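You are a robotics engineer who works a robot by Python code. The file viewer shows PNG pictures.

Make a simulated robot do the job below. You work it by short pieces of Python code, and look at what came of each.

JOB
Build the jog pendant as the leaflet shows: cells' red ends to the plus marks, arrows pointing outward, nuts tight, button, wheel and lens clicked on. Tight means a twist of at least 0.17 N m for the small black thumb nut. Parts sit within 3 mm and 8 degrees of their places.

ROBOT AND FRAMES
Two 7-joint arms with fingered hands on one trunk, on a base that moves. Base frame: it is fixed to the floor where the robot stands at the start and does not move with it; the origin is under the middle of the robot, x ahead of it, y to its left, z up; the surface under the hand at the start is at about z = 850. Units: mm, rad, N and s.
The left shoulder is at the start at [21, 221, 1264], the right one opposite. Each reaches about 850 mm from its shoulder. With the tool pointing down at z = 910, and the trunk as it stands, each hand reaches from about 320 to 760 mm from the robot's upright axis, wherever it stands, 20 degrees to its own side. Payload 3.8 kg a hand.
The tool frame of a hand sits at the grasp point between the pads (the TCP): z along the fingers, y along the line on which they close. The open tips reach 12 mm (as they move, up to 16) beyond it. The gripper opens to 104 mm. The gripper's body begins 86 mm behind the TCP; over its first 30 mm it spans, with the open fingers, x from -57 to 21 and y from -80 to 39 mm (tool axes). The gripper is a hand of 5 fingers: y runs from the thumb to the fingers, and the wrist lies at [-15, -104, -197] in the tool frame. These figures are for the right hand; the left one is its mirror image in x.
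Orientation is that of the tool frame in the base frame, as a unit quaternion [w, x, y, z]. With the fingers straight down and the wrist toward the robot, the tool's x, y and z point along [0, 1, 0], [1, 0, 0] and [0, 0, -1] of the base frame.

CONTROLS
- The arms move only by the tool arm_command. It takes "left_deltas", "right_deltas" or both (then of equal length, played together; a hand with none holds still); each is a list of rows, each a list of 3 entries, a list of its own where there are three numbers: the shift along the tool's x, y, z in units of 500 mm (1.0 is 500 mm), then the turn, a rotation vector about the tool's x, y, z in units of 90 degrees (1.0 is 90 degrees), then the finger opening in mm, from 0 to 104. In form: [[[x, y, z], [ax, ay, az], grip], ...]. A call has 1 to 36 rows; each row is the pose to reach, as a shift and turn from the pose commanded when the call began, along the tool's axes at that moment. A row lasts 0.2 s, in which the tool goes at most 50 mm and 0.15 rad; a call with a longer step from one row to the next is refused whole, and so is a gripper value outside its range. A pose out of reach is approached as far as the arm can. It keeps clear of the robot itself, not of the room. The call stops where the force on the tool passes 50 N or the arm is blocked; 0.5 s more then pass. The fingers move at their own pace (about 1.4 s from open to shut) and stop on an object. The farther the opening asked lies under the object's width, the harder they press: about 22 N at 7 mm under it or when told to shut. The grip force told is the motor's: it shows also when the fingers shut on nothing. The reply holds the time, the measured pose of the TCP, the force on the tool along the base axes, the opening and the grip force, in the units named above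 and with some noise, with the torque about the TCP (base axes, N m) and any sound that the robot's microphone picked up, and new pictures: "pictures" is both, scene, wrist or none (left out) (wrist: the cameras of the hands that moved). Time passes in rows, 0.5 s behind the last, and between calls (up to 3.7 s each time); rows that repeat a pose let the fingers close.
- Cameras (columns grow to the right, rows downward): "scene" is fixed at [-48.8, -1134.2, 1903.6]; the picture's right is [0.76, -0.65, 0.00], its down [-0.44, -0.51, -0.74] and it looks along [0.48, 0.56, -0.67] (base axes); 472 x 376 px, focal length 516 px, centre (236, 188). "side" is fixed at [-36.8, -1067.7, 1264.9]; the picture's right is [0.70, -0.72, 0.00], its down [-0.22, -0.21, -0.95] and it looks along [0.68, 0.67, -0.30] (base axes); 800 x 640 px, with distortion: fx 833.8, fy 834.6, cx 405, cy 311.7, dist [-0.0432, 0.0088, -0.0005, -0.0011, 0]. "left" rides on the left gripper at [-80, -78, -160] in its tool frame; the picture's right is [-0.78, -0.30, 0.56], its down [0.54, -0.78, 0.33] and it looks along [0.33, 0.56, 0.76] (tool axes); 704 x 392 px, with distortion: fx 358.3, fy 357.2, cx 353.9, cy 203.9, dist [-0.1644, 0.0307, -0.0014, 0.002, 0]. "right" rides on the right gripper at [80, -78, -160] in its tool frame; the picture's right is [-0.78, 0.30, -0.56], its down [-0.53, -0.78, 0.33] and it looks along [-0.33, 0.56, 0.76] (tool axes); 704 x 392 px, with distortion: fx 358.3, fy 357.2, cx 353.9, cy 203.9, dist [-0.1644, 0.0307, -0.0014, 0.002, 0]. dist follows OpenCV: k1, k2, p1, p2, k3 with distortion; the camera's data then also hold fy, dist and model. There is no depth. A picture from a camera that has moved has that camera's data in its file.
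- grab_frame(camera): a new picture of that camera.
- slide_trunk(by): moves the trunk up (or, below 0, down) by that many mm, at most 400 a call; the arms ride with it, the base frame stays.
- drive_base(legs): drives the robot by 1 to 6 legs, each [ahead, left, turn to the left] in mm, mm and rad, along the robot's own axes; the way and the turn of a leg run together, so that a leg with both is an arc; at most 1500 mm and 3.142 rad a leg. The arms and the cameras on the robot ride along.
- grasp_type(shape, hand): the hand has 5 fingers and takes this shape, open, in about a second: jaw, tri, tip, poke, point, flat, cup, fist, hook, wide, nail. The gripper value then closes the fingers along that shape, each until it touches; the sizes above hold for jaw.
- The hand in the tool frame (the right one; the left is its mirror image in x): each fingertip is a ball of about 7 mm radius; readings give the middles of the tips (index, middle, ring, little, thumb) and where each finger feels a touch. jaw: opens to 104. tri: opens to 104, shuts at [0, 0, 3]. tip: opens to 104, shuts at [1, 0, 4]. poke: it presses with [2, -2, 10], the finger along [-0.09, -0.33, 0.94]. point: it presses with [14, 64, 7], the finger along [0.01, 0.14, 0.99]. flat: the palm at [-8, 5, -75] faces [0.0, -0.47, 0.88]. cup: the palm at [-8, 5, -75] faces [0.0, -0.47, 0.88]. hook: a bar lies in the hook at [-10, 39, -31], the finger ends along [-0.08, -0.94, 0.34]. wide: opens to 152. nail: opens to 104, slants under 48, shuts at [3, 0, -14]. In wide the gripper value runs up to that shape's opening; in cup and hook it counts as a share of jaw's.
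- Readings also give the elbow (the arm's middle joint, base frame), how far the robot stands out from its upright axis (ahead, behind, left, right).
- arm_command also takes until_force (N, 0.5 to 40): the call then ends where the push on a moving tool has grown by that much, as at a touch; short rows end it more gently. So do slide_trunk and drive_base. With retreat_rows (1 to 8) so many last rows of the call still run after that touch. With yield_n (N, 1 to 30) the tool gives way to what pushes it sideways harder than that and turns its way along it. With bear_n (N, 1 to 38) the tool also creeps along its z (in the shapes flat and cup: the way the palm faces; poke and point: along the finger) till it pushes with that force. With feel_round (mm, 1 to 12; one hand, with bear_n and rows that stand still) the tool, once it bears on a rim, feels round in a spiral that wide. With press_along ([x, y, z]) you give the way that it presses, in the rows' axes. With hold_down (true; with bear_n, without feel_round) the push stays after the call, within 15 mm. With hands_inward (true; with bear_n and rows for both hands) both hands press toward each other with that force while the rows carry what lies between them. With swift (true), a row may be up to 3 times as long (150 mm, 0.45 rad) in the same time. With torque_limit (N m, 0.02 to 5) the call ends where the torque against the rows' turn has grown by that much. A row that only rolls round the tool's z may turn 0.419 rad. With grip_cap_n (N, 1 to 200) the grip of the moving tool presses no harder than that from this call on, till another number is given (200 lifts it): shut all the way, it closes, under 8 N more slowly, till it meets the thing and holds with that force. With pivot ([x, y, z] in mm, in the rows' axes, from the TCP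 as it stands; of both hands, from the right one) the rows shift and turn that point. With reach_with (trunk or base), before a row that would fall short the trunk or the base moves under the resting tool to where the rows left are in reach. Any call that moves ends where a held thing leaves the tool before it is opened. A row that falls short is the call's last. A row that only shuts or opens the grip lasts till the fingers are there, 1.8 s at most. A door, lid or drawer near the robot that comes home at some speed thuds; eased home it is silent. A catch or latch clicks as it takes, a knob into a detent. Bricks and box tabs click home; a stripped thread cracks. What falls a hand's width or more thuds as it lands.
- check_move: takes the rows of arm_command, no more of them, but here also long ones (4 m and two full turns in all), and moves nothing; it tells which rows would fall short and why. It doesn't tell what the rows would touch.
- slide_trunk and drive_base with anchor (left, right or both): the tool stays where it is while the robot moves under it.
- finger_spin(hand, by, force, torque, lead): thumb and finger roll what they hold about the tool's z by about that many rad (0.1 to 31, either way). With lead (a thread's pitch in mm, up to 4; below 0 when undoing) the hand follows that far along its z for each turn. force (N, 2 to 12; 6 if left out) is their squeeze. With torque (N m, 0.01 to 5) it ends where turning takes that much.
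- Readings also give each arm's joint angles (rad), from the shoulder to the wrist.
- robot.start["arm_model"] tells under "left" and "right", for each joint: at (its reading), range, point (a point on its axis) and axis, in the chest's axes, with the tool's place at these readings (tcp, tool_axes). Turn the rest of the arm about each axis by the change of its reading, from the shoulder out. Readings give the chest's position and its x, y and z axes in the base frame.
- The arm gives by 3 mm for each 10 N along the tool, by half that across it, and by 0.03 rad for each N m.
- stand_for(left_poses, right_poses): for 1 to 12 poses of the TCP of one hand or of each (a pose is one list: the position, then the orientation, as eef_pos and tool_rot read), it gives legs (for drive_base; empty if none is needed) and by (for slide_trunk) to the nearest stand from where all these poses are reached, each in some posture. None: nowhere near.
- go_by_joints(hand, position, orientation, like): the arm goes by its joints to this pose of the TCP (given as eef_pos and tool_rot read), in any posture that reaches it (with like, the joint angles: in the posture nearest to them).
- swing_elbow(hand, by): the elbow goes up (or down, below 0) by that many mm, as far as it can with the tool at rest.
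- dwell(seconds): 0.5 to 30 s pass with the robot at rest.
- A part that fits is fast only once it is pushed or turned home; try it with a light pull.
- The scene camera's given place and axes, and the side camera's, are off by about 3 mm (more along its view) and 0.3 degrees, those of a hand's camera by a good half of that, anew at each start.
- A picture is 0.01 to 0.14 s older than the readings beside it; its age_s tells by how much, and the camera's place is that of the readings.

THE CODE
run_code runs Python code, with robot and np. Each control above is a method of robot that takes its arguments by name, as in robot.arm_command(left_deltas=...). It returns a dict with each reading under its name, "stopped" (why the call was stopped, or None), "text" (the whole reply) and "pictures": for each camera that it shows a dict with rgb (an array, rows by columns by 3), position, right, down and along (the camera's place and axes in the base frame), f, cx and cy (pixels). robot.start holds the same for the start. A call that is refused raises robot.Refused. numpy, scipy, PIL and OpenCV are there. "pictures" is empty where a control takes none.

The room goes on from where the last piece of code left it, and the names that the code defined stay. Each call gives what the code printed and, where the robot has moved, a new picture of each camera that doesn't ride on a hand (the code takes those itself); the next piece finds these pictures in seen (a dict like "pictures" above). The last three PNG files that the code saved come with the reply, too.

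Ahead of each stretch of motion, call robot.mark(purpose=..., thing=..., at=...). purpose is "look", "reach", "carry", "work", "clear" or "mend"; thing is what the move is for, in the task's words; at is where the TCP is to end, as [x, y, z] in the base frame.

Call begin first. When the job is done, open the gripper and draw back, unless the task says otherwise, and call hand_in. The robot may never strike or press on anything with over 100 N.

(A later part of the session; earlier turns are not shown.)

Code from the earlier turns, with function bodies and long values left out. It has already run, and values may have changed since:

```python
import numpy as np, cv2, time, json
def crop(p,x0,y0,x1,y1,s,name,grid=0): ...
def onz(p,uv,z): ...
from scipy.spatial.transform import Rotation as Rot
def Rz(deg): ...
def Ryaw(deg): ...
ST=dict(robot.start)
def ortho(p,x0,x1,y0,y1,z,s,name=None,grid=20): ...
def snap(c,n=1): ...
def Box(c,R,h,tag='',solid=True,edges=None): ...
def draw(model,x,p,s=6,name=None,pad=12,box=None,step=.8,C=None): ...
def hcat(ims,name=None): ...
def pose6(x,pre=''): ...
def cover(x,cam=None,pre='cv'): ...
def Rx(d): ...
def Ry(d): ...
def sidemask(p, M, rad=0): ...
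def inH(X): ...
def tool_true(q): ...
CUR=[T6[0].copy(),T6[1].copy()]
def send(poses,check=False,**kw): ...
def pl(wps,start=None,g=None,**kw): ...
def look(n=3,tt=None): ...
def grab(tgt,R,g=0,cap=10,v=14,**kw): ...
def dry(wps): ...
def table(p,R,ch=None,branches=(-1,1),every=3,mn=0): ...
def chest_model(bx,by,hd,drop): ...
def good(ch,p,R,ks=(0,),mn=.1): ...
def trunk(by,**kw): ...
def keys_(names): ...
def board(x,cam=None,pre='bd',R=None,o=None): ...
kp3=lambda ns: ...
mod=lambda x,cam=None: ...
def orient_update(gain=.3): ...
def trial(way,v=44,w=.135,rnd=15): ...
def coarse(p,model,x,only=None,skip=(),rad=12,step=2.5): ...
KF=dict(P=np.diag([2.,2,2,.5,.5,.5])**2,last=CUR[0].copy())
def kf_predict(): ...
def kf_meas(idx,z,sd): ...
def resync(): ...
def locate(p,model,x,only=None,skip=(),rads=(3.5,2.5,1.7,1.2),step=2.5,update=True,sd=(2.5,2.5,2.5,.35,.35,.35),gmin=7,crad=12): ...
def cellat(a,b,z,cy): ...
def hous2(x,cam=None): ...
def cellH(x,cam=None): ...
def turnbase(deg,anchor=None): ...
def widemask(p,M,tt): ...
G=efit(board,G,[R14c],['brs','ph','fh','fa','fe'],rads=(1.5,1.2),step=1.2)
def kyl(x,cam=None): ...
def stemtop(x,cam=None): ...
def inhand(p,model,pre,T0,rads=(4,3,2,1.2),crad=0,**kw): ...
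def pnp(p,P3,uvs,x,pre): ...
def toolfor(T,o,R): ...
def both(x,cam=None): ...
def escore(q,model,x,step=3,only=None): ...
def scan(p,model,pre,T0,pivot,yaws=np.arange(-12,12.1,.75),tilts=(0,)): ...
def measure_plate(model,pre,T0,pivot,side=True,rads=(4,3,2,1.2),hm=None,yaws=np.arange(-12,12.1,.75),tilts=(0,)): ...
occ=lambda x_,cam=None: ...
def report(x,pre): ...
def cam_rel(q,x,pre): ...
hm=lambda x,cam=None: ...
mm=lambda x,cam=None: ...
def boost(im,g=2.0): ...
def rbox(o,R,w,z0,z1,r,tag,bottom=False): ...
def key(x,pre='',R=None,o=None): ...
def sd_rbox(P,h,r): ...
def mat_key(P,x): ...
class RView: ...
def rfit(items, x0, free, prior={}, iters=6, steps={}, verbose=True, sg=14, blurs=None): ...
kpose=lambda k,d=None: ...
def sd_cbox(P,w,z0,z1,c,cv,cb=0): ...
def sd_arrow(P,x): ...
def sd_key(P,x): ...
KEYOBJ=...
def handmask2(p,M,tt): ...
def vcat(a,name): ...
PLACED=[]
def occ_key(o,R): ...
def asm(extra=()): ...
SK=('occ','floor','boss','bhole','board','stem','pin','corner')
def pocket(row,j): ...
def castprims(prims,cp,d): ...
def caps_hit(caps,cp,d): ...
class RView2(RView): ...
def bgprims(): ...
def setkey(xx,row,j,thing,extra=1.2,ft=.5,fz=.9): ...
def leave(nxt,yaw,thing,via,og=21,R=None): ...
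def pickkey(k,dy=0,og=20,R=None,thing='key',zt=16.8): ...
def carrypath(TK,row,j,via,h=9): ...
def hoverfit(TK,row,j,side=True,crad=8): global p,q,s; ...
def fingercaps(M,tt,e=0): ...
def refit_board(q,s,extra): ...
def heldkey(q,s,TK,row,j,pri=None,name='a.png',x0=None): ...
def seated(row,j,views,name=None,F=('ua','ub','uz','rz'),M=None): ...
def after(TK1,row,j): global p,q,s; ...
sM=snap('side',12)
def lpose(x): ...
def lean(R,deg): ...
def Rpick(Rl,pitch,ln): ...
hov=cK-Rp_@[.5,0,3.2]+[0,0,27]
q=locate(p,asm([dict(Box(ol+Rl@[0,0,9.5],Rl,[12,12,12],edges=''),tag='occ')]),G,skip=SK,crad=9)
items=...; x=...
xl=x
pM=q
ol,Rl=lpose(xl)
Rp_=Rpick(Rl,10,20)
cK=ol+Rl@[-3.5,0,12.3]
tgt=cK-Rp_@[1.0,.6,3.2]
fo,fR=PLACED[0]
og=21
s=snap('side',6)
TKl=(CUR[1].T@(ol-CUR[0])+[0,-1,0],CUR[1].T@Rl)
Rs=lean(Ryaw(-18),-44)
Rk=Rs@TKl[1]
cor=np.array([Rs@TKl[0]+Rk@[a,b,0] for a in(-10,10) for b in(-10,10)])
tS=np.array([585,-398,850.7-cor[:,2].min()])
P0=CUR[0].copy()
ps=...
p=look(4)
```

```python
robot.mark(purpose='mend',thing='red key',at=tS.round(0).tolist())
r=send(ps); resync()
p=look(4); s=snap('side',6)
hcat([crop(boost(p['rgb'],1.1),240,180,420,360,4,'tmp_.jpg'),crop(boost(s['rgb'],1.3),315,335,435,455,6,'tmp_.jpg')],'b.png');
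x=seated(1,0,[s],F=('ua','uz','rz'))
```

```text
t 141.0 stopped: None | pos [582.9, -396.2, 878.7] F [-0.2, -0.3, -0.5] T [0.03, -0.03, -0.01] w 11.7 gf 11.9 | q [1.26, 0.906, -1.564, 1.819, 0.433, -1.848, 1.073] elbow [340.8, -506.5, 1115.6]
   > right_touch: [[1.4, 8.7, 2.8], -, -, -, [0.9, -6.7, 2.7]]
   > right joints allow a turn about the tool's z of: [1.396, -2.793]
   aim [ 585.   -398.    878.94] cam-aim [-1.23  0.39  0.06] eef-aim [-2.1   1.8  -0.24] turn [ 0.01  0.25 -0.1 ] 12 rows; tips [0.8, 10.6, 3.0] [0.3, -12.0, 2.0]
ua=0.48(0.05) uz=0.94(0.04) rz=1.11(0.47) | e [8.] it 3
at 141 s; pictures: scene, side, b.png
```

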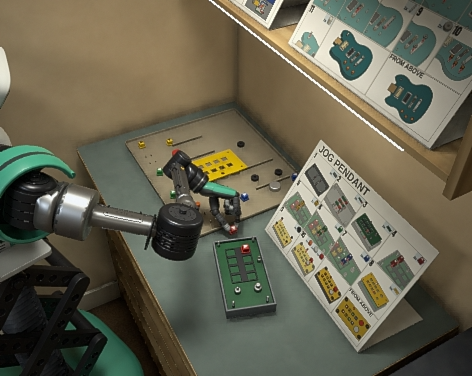

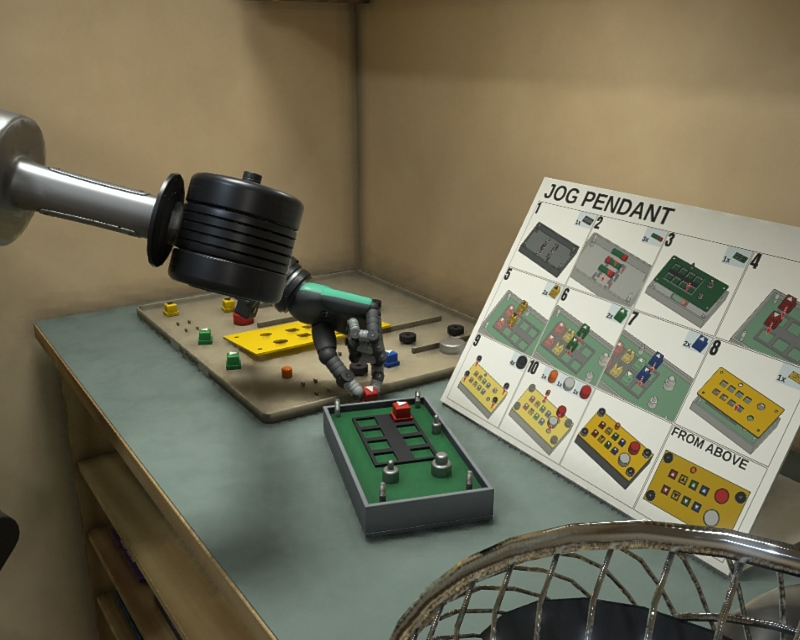

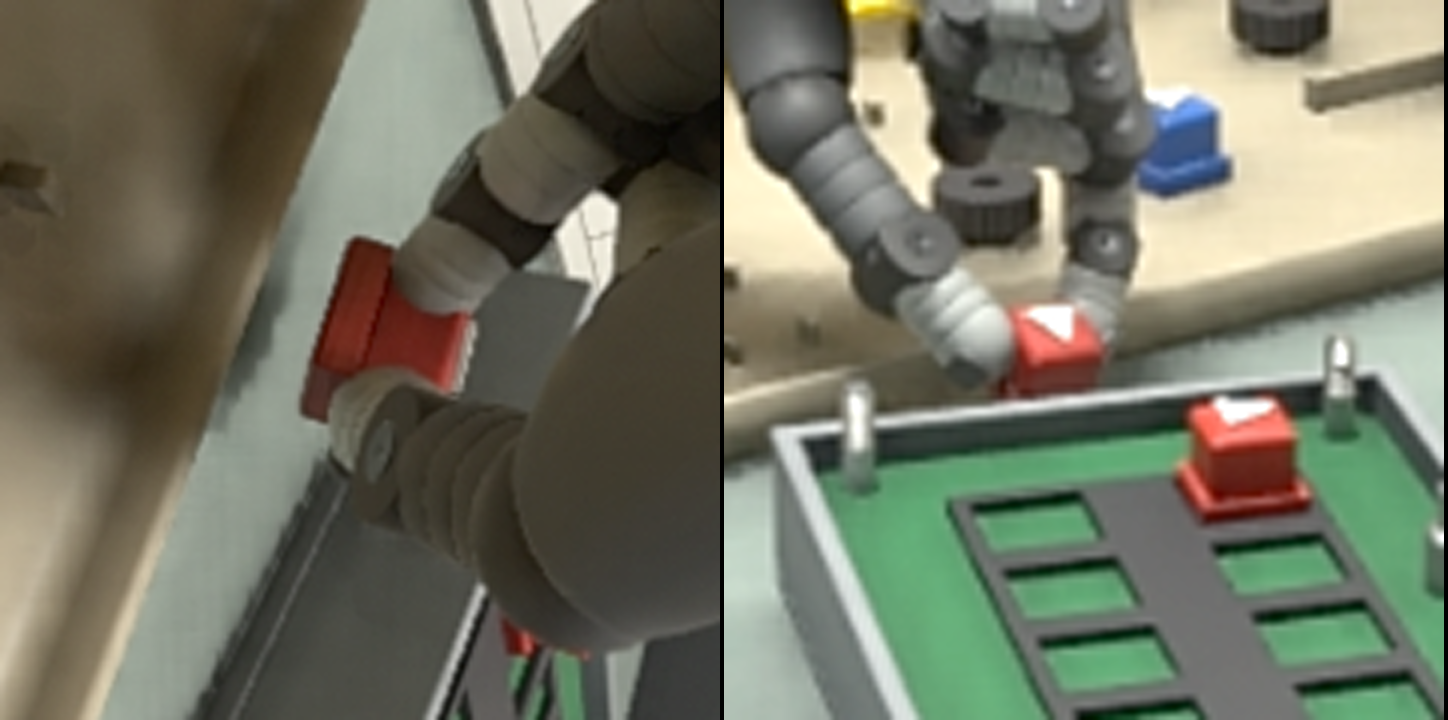

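```python
for uv in [(160,248),(190,222),(215,198)]: print(onz(pM,np.array([uv],float),851.))
P0=CUR[0].copy(); d=np.array([1,2.5,0])
r=send([(P0+d*min(1,h/5)-[0,0,h],CUR[1],0) for h in(2.5,5,7.5,9.5,11.5,13.5)],until_force=2.5)
if r['stopped']:
    r=send([(CUR[0],CUR[1],30)])
p=look(4); s=snap('side',6)
hcat([crop(boost(p['rgb'],1.1),240,180,420,360,4,'tmp_.jpg'),crop(boost(s['rgb'],1.3),315,335,435,455,6,'tmp_.jpg')],'b.png');
```

```text
[ 539.23 -356.57  851.  ]
[ 566.96 -368.26  851.  ]
[ 595.08 -378.07  851.  ]
t 142.7 stopped: None | pos [584.1, -394.4, 867.1] F [0.1, -0.2, 0.3] T [0.0, 0.03, -0.02] w 11.8 gf 11.8 | q [1.239, 0.887, -1.569, 1.789, 0.419, -1.831, 1.087] elbow [341.5, -501.7, 1108.1]
   > right_touch: [[1.6, 9.7, 4.3], -, -, -, [2.0, -6.2, 3.1]]
   > right joints allow a turn about the tool's z of: [0.349, -2.793]
   aim [ 585.6  -395.36  865.4 ] cam-aim [-0.73 -1.22  0.91] eef-aim [-1.5   0.96  1.7 ] turn [ 0.11  0.34 -0.06] 6 rows; tips [0.8, 10.6, 3.0] [0.8, -11.5, 2.4]
at 143 s; pictures: scene, side, b.png
```

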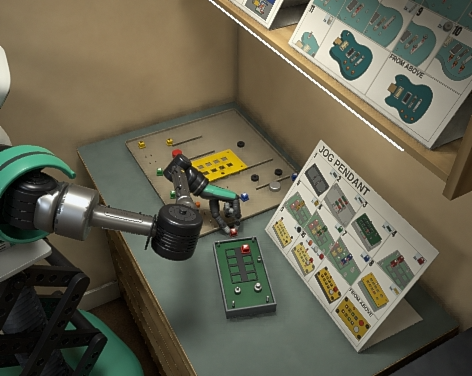

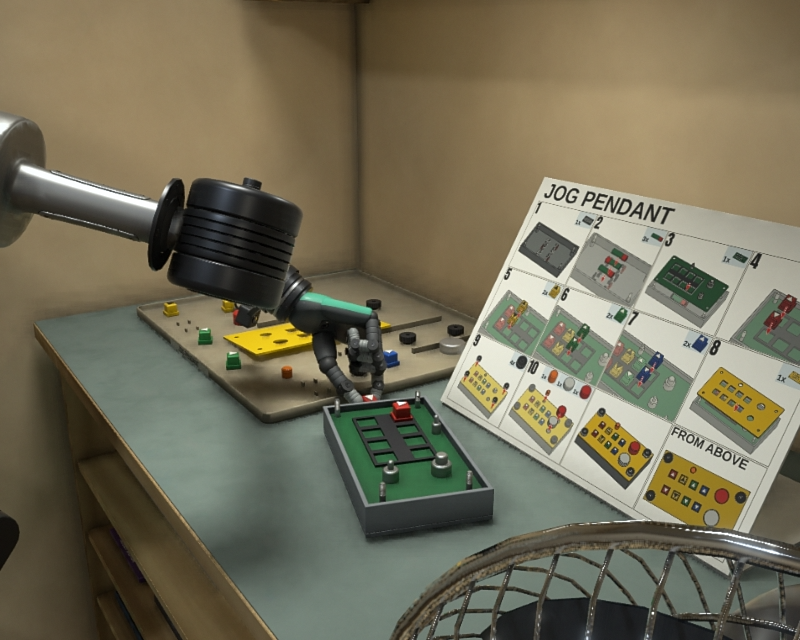

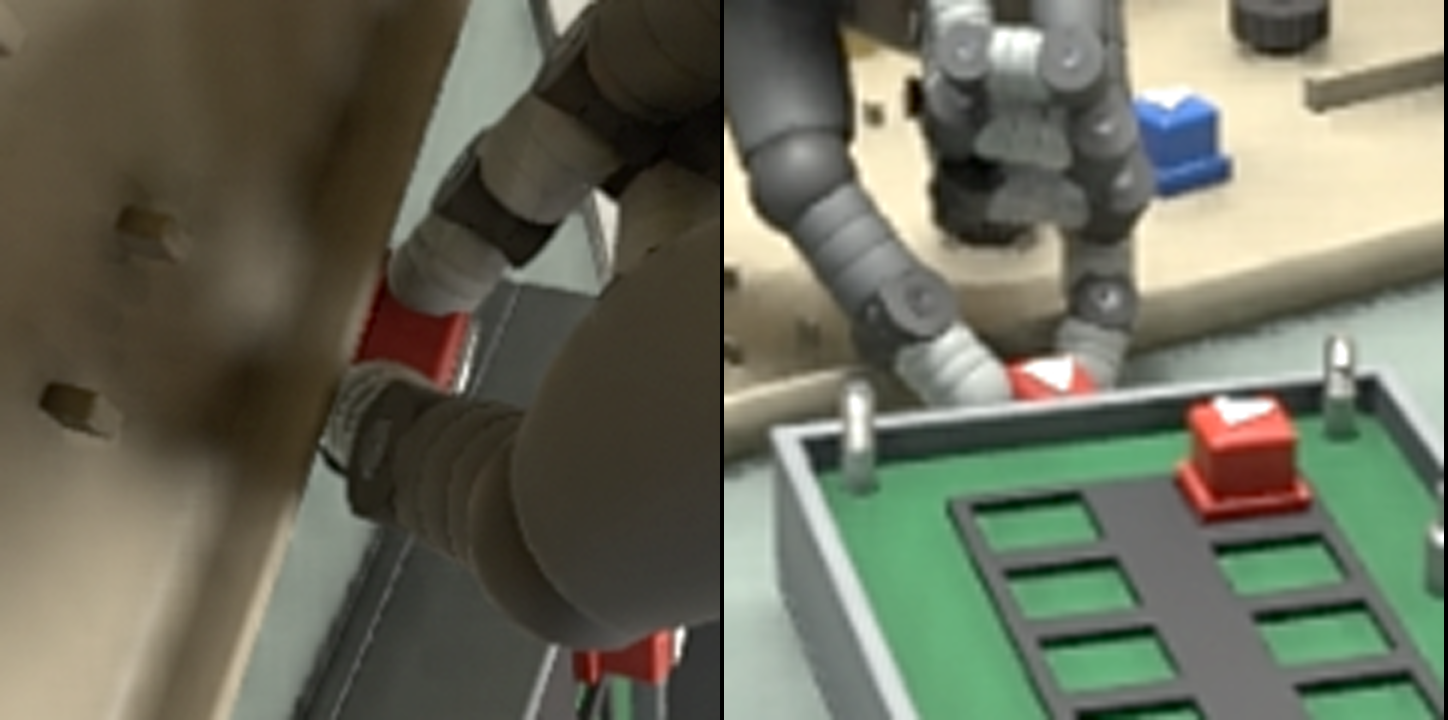

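```python
hcat([ortho(pM,500,700,-470,-330,862,4,grid=20),ortho(pM,500,700,-470,-330,852,4,grid=20)],'a.png')
def kp6(x):
    return np.array([x['lx'],x['ly'],x['lz']]),Rot.from_rotvec(np.radians([x['ra'],x['rb'],x['rz']])).as_matrix()@(CUR[1]@TKl[1])
ko=CUR[0]+CUR[1]@(TKl[0]+[0,2,0]); x=dict(G,lx=ko[0],ly=ko[1],lz=ko[2],ra=0.,rb=0.,rz=0.)
print(CUR[0],ko)
hcat([draw(lambda x_,c=None:[Box(ko+(CUR[1]@TKl[1])@[0,0,3],CUR[1]@TKl[1],[10,10,3]),Box(ko+(CUR[1]@TKl[1])@[0,0,12.3],CUR[1]@TKl[1],[8,8,6.3])],G,p,s=7,box=[300,220,390,310]),draw(lambda x_,c=None:[Box(ko+(CUR[1]@TKl[1])@[0,0,3],CUR[1]@TKl[1],[10,10,3]),Box(ko+(CUR[1]@TKl[1])@[0,0,12.3],CUR[1]@TKl[1],[8,8,6.3])],G,s,s=12,box=[345,375,395,425])],'b.png');
```

```text
[ 585.6  -395.36  865.4 ] [ 587.47 -395.48  849.99]
at 143 s; pictures: a.png, b.png
```

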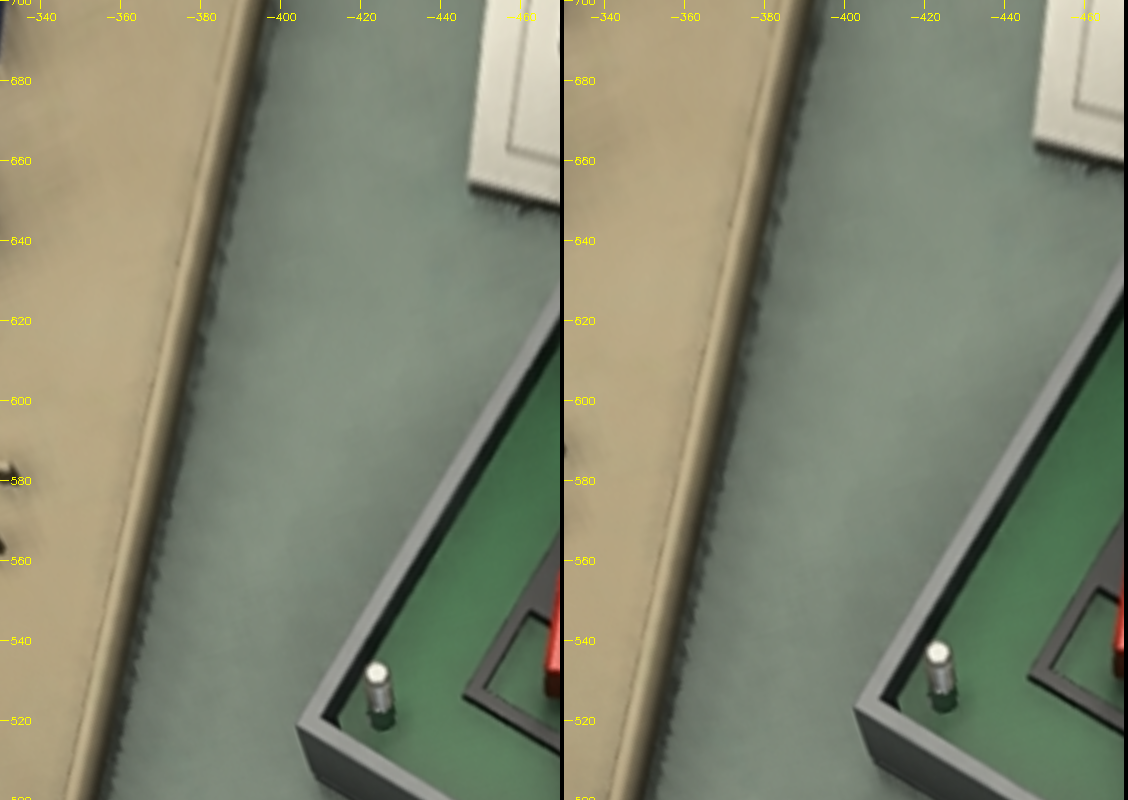

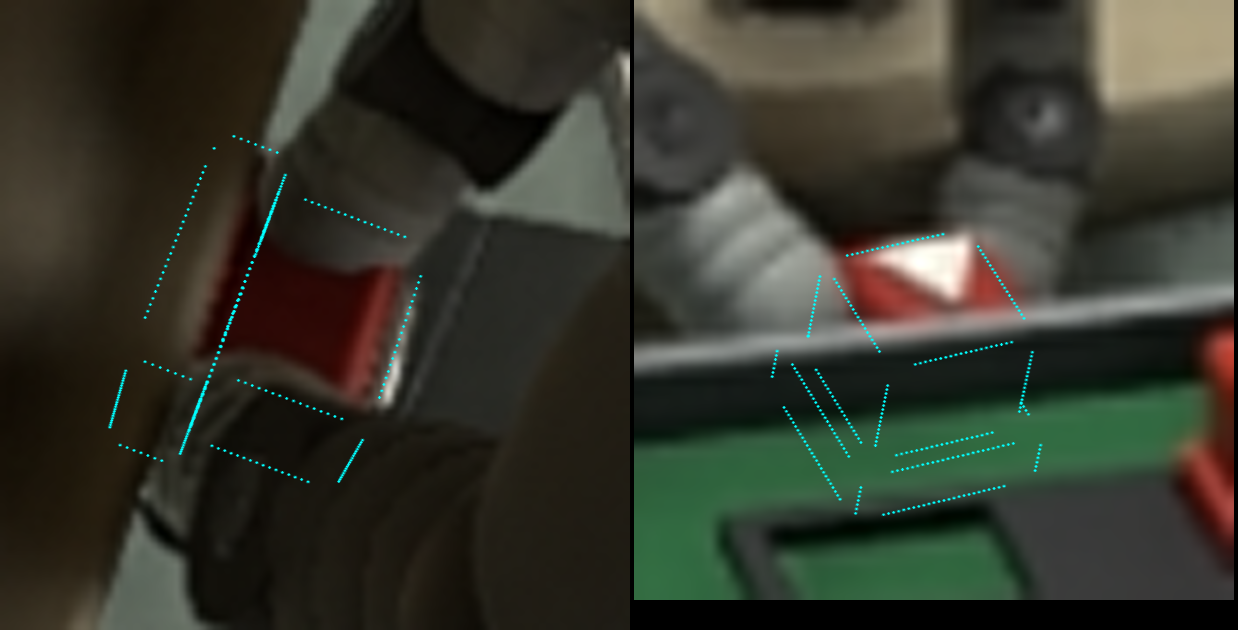

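```python
P0=CUR[0].copy(); R0=CUR[1]; d=np.array([15,-12,0])
robot.mark(purpose='mend',thing='red key',at=(P0+d).round(0).tolist())
r=send([(P0+[0,0,3.5]+.15*d,R0,0),(P0+.85*d+[0,0,4.5],R0,0),(P0+d+[0,0,2],R0,0),(P0+d+[0,0,.5],R0,0),(P0+d+[0,0,.5],R0,0),(P0+d+[0,0,.5],R0,30)])
p=look(4); s=snap('side',6)
hcat([crop(boost(p['rgb'],1.1),240,180,420,360,4,'tmp_.jpg'),crop(boost(s['rgb'],1.3),315,335,435,455,6,'tmp_.jpg')],'b.png');
```

```text
t 145.2 stopped: None | pos [600.1, -406.4, 865.8] F [0.5, 0.0, 0.0] T [-0.01, 0.03, -0.05] w 32.1 gf 0.1 | q [1.246, 0.887, -1.56, 1.733, 0.417, -1.784, 1.051] elbow [340.6, -500.3, 1114.0]
   > right_mean force: [-0.03, -0.35, 0.26]
   > right joints allow a turn about the tool's z of: [1.571, -2.618]
   aim [ 600.6  -407.36  865.9 ] cam-aim [0.23 0.41 0.43] eef-aim [-0.5   0.96 -0.1 ] turn [ 0.14  0.32 -0.05] 6 rows; tips [0.3, 22.4, 3.3] [0.1, -22.6, 3.6]
at 145 s; pictures: scene, side, b.png
```

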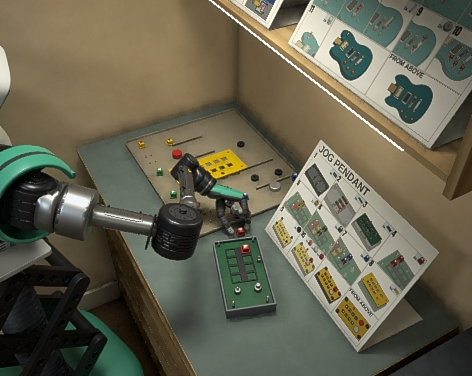

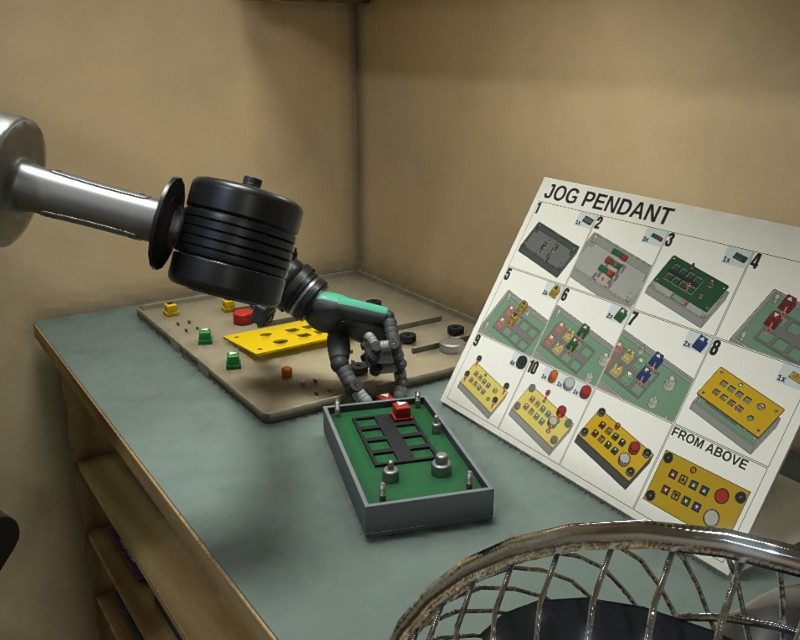

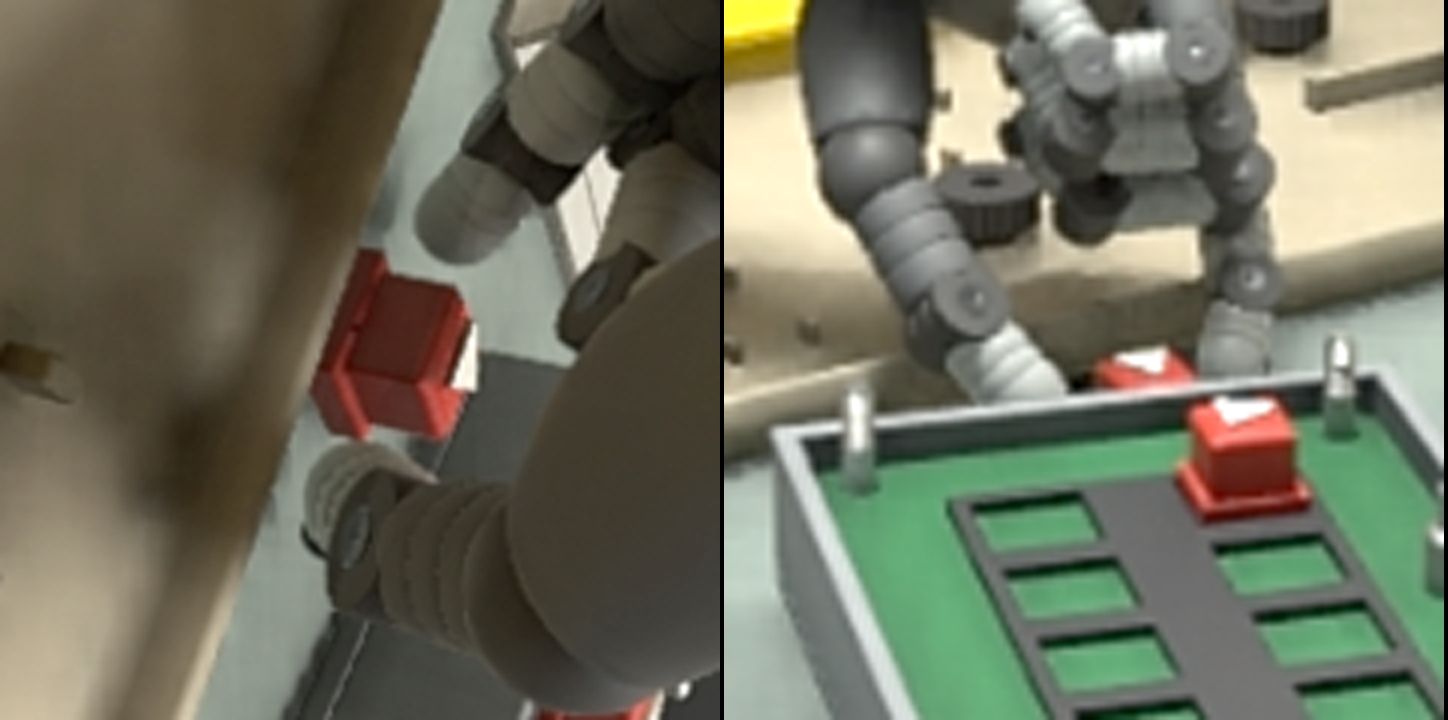

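```python
P0=CUR[0].copy(); R0=CUR[1]
robot.mark(purpose='mend',thing='red key',at=[600,-408,868])
ps=pl([(P0+[0,0,22],R0,30),(P0+[0,0,36],lean(Ryaw(10),-15),28),([600,-408,896],72,26)],rnd=8)
r=send(ps,check=True); resync()
p=look(8); s=snap('side',8)
q=locate(p,asm(),G,skip=SK,crad=9)
kq=lambda x:(np.array([x['lx'],x['ly'],x['lz']]),Rz(x['lu']))
x=dict(G,lx=600.,ly=-408.,lz=850.7,lu=-108.)
for it in range(3):
    items=[(RView2(q,*kq(x),KEYOBJ,x,q['T'],ST['right_fingertips'],pad=7 if it==0 else 5,cell=10),kq)]
    x=rfit(items,x,['lx','ly','lz','lu'],steps=dict(lu=1.5),iters=6,sg=[50,25,16][it],prior=dict(lz=(850.7,.7)))
xq=x
vcat([v.show(6,1.4) for v,_ in items],'b.png'); crop(p,0,0,704,392,2,'a.png');
```

```text
t 149.0 stopped: None | pos [598.2, -406.2, 896.4] F [-0.7, -0.4, -0.3] T [-0.01, 0.01, 0.02] w 26.8 gf 0.1 | q [1.208, 1.276, -1.311, 1.468, 2.068, -1.07, -1.185] elbow [264.8, -571.3, 1156.3]
   > right joints allow a turn about the tool's z of: [3.665, -2.094]
   aim [ 600. -408.  896.] cam-aim [-0.87  1.49  0.8 ] eef-aim [-1.8  1.8  0.4] turn [ 0.26  0.02 -0.13] 17 rows; tips [0.4, 20.0, 3.9] [0.2, -21.8, 2.9]
 [v30 n=212 e=0.28]
   cal v30 [ 3.36  0.3   0.04 -0.01  0.19  0.23] sd [0.84 0.83 0.56 0.25 0.29 0.15]
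   true-aim [ 3.32 -0.12  2.01] turn [ 0.16 -0.08 -0.25]
lx=601.95(0.12) ly=-410.45(0.07) lz=847.56(0.23) lu=-109.92(0.39) | e [7.7] it 5
lx=603.27(0.09) ly=-412.00(0.05) lz=848.74(0.16) lu=-111.49(0.34) | e [6.5] it 5
lx=603.49(0.08) ly=-412.78(0.05) lz=850.24(0.15) lu=-110.94(0.25) | e [4.3] it 5
at 149 s; pictures: scene, side, b.png, a.png
```

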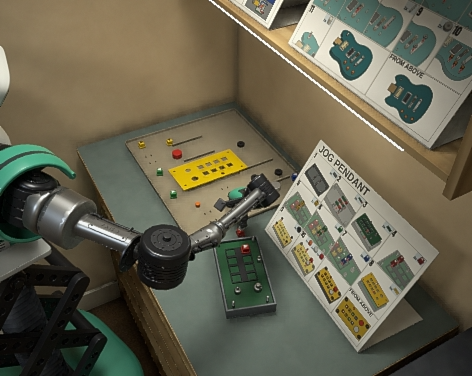

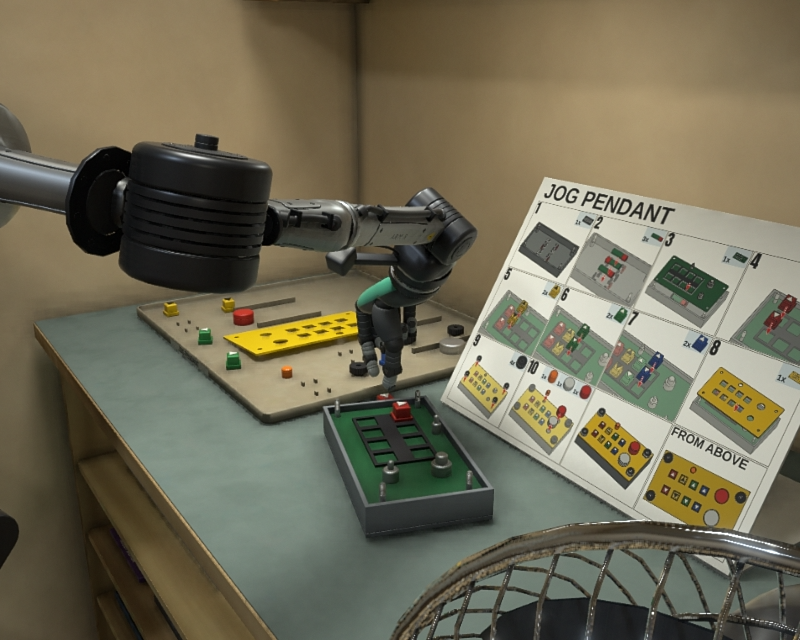

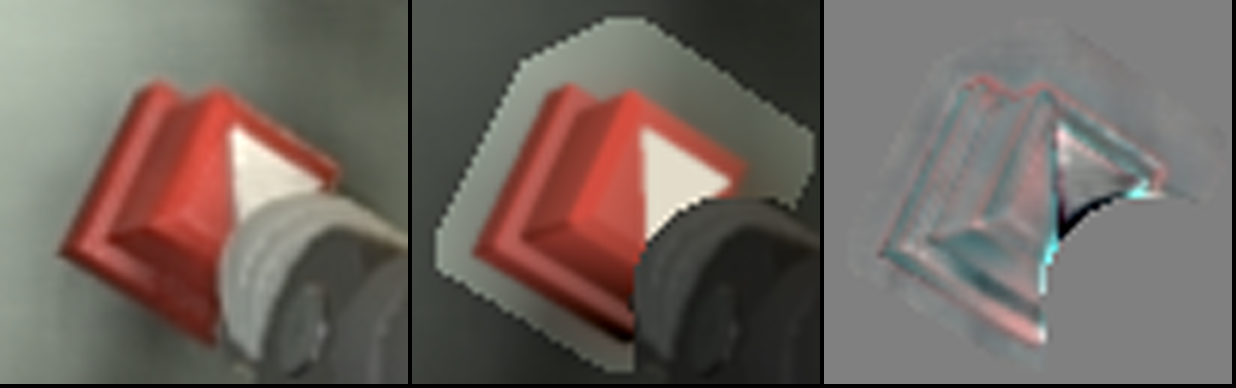

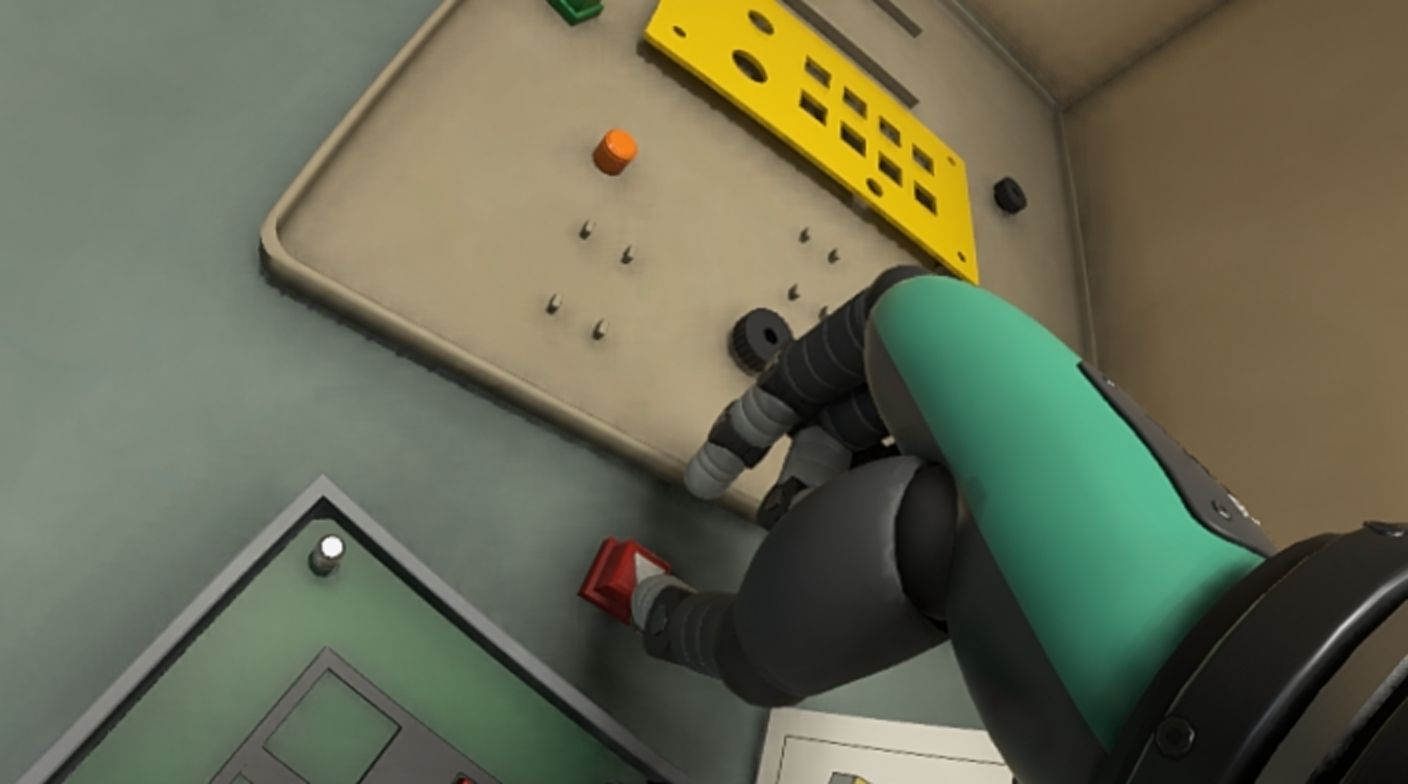

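```python
CUR[0]=p['cur'][0].copy(); KF['last']=CUR[0].copy()
both=lambda x,cam=None:asm()(x)+cover(x)
q=locate(p,both,G,skip=SK,crad=6); pT=q
x=dict(xq,lx=xq['lx']-2,lz=850.3)
for it in range(3):
    items=[(RView2(q,*kq(x),KEYOBJ,x,q['T'],ST['right_fingertips'],pad=5,cell=10),kq)]
    x=rfit(items,x,['lx','ly','lz','lu'],steps=dict(lu=1.5),iters=6,sg=[30,16,16][it],prior=dict(lz=(850.5,.5)))
xq=x; print(inH([x['lx'],x['ly'],x['lz']]))
vcat([v.show(6,1.4) for v,_ in items],'b.png')
```

```text
[v31 n=632 e=0.13]
   cal v31 [1.66 0.94 2.05 0.12 0.29 0.05] sd [0.17 0.16 0.14 0.03 0.03 0.03]
   true-aim [ 3.35  0.52 -0.37] turn [ 0.2  -0.2  -0.05]
lx=602.51(0.07) ly=-412.74(0.04) lz=850.15(0.13) lu=-110.90(0.22) | e [4.1] it 4
lx=602.51(0.08) ly=-412.74(0.04) lz=850.13(0.14) lu=-110.92(0.23) | e [4.1] it 3
lx=602.47(0.08) ly=-412.76(0.04) lz=850.21(0.15) lu=-110.92(0.23) | e [4.1] it 3
[ 23.18 153.59 850.21]
at 149 s; pictures: b.png
```

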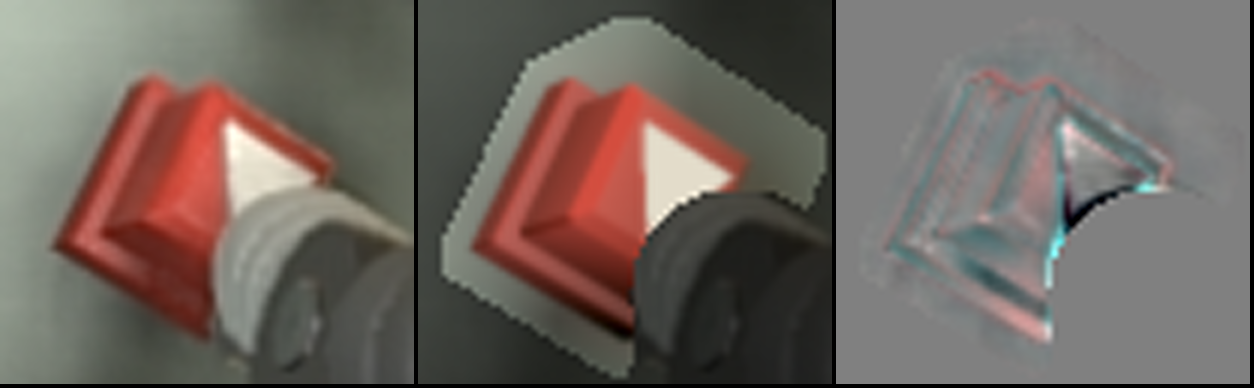

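```python
def pickkey(k,dy=0,og=21,R=None,thing='key',zt=16.8,kz=None,purpose='reach'):
    ok_,Rk=kpose(k)(G if kz is None else dict(G,kz=kz)); R=Ryaw(G[k+'a']+dy) if R is None else R; tgt=ok_+[0,0,zt-3.3]-R@[.4,-.3,3.3]
    robot.mark(purpose=purpose,thing=thing,at=tgt.round(0).tolist())
    ps=pl([(tgt+[0,0,14],R,og),(tgt,R,og)],v=12,rnd=6)
    r=send(ps+[ps[-1],(tgt,R,0),(tgt,R,0)],grip_cap_n=12); t=r['right_touch']
    assert t[0] and t[4] and 6<r['right_grip_width']<18
    o_=R.T@(ok_-tgt); o_[1]+=(t[0][1]+t[4][1])/4+.3; o_[0]+=.5
    return (o_,CUR[1].T@Rk)
G.update(kR2x=xq['lx'],kR2y=xq['ly'],kR2a=xq['lu'])
TK=pickkey('kR2',dy=180,thing='red key',kz=850.3,purpose='mend',og=20.5)
P0=CUR[0].copy(); o,Rp=pocket(-1,0); tp,Rt=toolfor(TK,o+[0,0,9],Rp)
ps=pl([(P0+[0,0,30],CUR[1],0),(P0+[-8,-4,62],55,0),(tp+[14,10,36],-15,0),(tp+[0,0,22],Rt,0),(tp,Rt,0)],rnd=10)
robot.mark(purpose='mend',thing='red key',at=(tp-[0,0,9]).round(0).tolist())
r=send(ps,check=True); resync()
TK1,xx=hoverfit(TK,-1,0)
```

```text
t 151.7 stopped: None | pos [600.2, -412.9, 867.5] F [0.7, 1.5, 0.5] T [-0.01, -0.04, -0.02] w 13.0 gf 12.3 | q [1.206, 1.272, -1.388, 1.443, 2.098, -0.983, -1.206] elbow [264.4, -571.2, 1152.9]
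   > right_mean force: [0.1, 0.02, 0.11]
   > right_touch: [[0.8, 6.8, 4.1], -, -, -, [-0.2, -9.9, 2.8]]
   > right joints allow a turn about the tool's z of: [3.665, -2.094]
   aim [ 602.95 -412.63  867.1 ] cam-aim [-2.59  0.56  0.2 ] eef-aim [-2.75 -0.27  0.4 ] turn [ 0.27 -0.11 -0.01] 7 rows; tips [0.7, 11.4, 4.1] [0.5, -12.9, 2.9]
t 155.5 stopped: None | pos [519.7, -465.2, 903.6] F [0.3, 0.0, 0.1] T [0.02, 0.03, 0.03] w 12.2 gf 11.3 | q [1.173, 1.676, -1.417, 2.25, 0.719, -1.143, 1.485] elbow [165.3, -602.1, 1198.6]
   > right_touch: [[1.8, 8.1, 4.2], -, -, -, [1.2, -8.5, 1.1]]
   > right joints allow a turn about the tool's z of: [1.745, -4.014]
   aim [ 522.94 -465.83  903.17] cam-aim [-2.64 -0.55 -0.14] eef-aim [-3.24  0.63  0.43] turn [-0.11 -0.01  0.06] 17 rows; tips [1.3, 11.8, 4.1] [1.4, -13.2, 2.5]
 [v32 n=251 e=0.12]
   cal v32 [ 0.35  2.82 -0.49 -0.03  0.17 -0.19] sd [0.71 0.59 0.26 0.14 0.17 0.06]
   true-aim [-3.05 -0.74 -0.01] turn [-0.21  0.12  0.07]
   expected {'ua': -2.67, 'ub': -2.62, 'uz': 9.02, 'ra': -0.25, 'rb': -0.01, 'rz': 0.06}
ua=-2.53(0.09) ub=-1.33(0.08) uz=10.96(0.07) ra=0.88(0.25) rb=5.09(0.34) rz=-1.92(0.26) | e [5.5 5.7] it 4
ua=-2.54(0.11) ub=-1.32(0.08) uz=11.16(0.08) ra=0.44(0.28) rb=4.63(0.36) rz=-1.75(0.29) | e [5.4 5.4] it 2
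ua=-2.57(0.10) ub=-1.32(0.08) uz=11.15(0.08) ra=0.48(0.28) rb=4.75(0.35) rz=-1.83(0.28) | e [5.5 5.4] it 2
   in tool [ 2.19 -0.68 14.66]
at 155 s; pictures: scene, side, b.png, a.png
```

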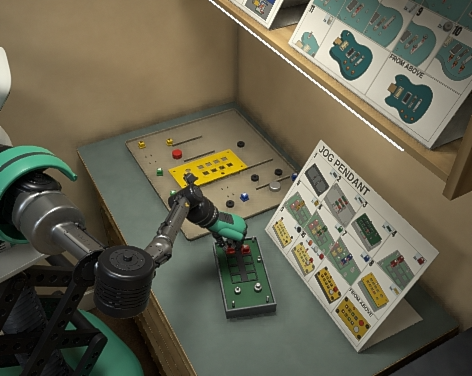

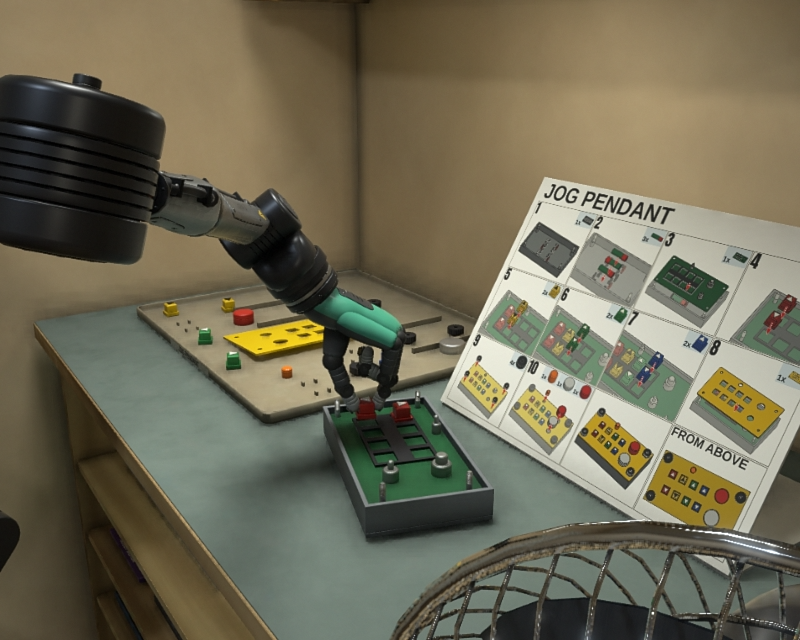

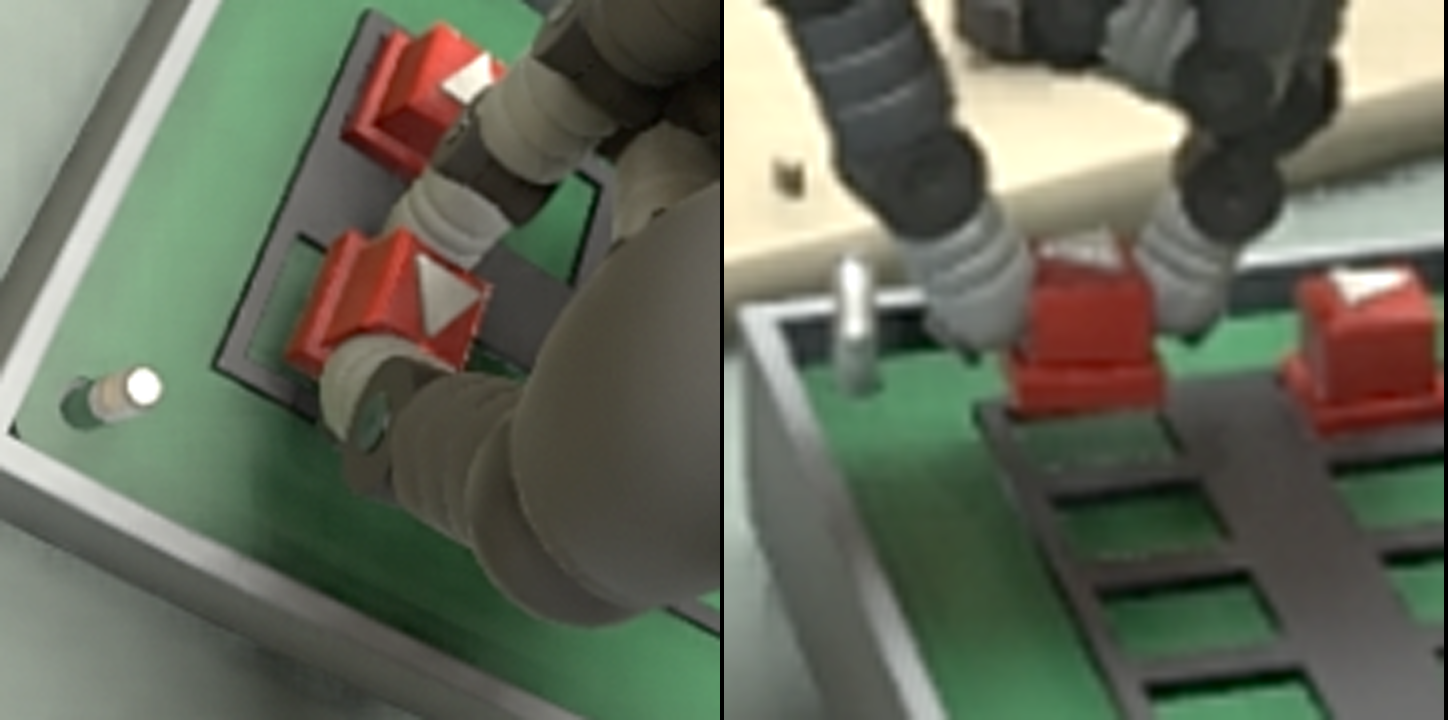

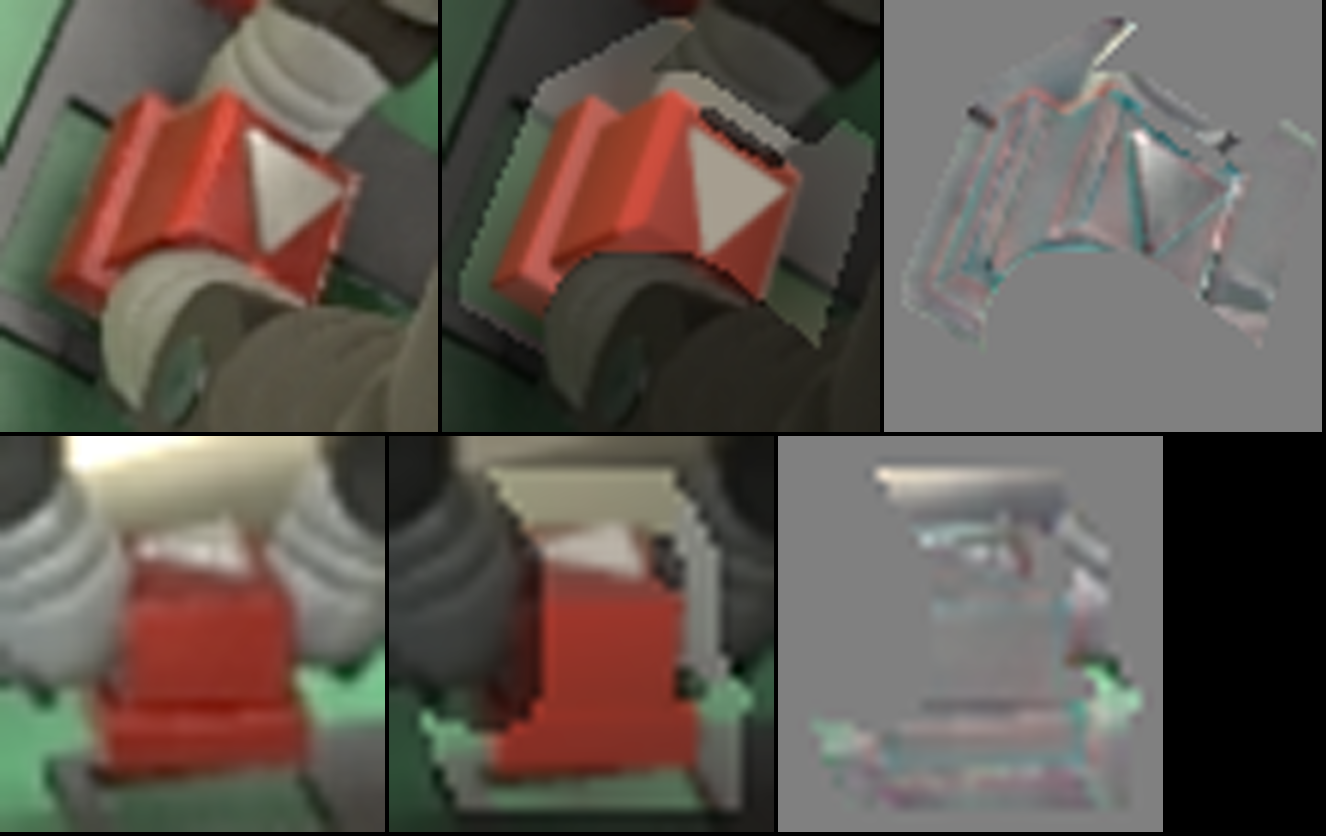

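```python
def setkey(xx,row,j,thing,extra=1.6,ft=.75,fz=.8,purpose='carry'):
    o,Rp=pocket(row,j); Rb=pose6(G,'bd')[1]; ko=o+Rb@[xx['ua'],xx['ub'],xx['uz']]
    dR=Rot.from_rotvec(-Rb@np.radians([xx['ra']*ft,xx['rb']*ft,xx['rz']*fz])).as_matrix(); Rt=dR@CUR[1]; tp=o+dR@(CUR[0]-ko)
    robot.mark(purpose=purpose,thing=thing,at=tp.round(0).tolist())
    h0=xx['uz']; hs=[h for h in(8.5,6.2) if h<h0-1]+[4.6,3.,1.3,-.4,-extra]
    r=send([(tp+[0,0,h],Rt,0) for h in hs],until_force=3.5)
    if r['stopped']: CUR[0][:2]=tp[:2]; KF['last']=CUR[0].copy()
    print('   planned seat',tp); return r,tp
r,tp=setkey(xx,-1,0,'red key',purpose='mend')
TK2,x2=after(TK1,-1,0)
```

```text
t 157.0 stopped: None | pos [522.0, -465.6, 891.6] F [-1.0, 0.8, 3.4] T [0.02, 0.0, 0.01] w 12.2 gf 12.2 | q [1.138, 1.667, -1.449, 2.262, 0.585, -1.115, 1.553] elbow [167.5, -604.9, 1198.7]
   > right_touch: [[1.2, 7.6, 3.9], -, -, -, [0.5, -7.6, 1.5]]
   > right joints allow a turn about the tool's z of: [1.745, -0.698]
   aim [ 521.54 -466.31  890.47] cam-aim [0.99 0.43 2.63] eef-aim [0.46 0.71 1.13] turn [-0.12 -0.06  0.02] 7 rows; tips [1.3, 11.8, 4.1] [1.4, -13.2, 2.5]
   planned seat [ 521.54 -466.31  892.07]
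 [v33 n=222 e=0.10]
   cal v33 [ 0.31 -0.96 -1.49 -0.02  0.22 -0.08] sd [0.71 0.65 0.31 0.17 0.18 0.11]
   true-aim [0.11 0.09 2.04] turn [-0.23  0.05 -0.04]
   expected {'ua': 0.07, 'ub': 0.14, 'uz': 0.44, 'ra': 0.15, 'rb': 1.12, 'rz': -0.48}
ua=-0.19(0.10) ub=0.39(0.06) uz=0.86(0.06) ra=0.78(0.24) rb=1.73(0.36) rz=-0.77(0.26) | e [4.5 5.9] it 4
ua=-0.14(0.11) ub=0.35(0.07) uz=0.88(0.07) ra=0.55(0.25) rb=1.44(0.38) rz=-0.82(0.28) | e [4.4 5.6] it 2
   in tool [ 2.39 -0.85 14.21]
at 157 s; pictures: scene, side, b.png, a.png
```

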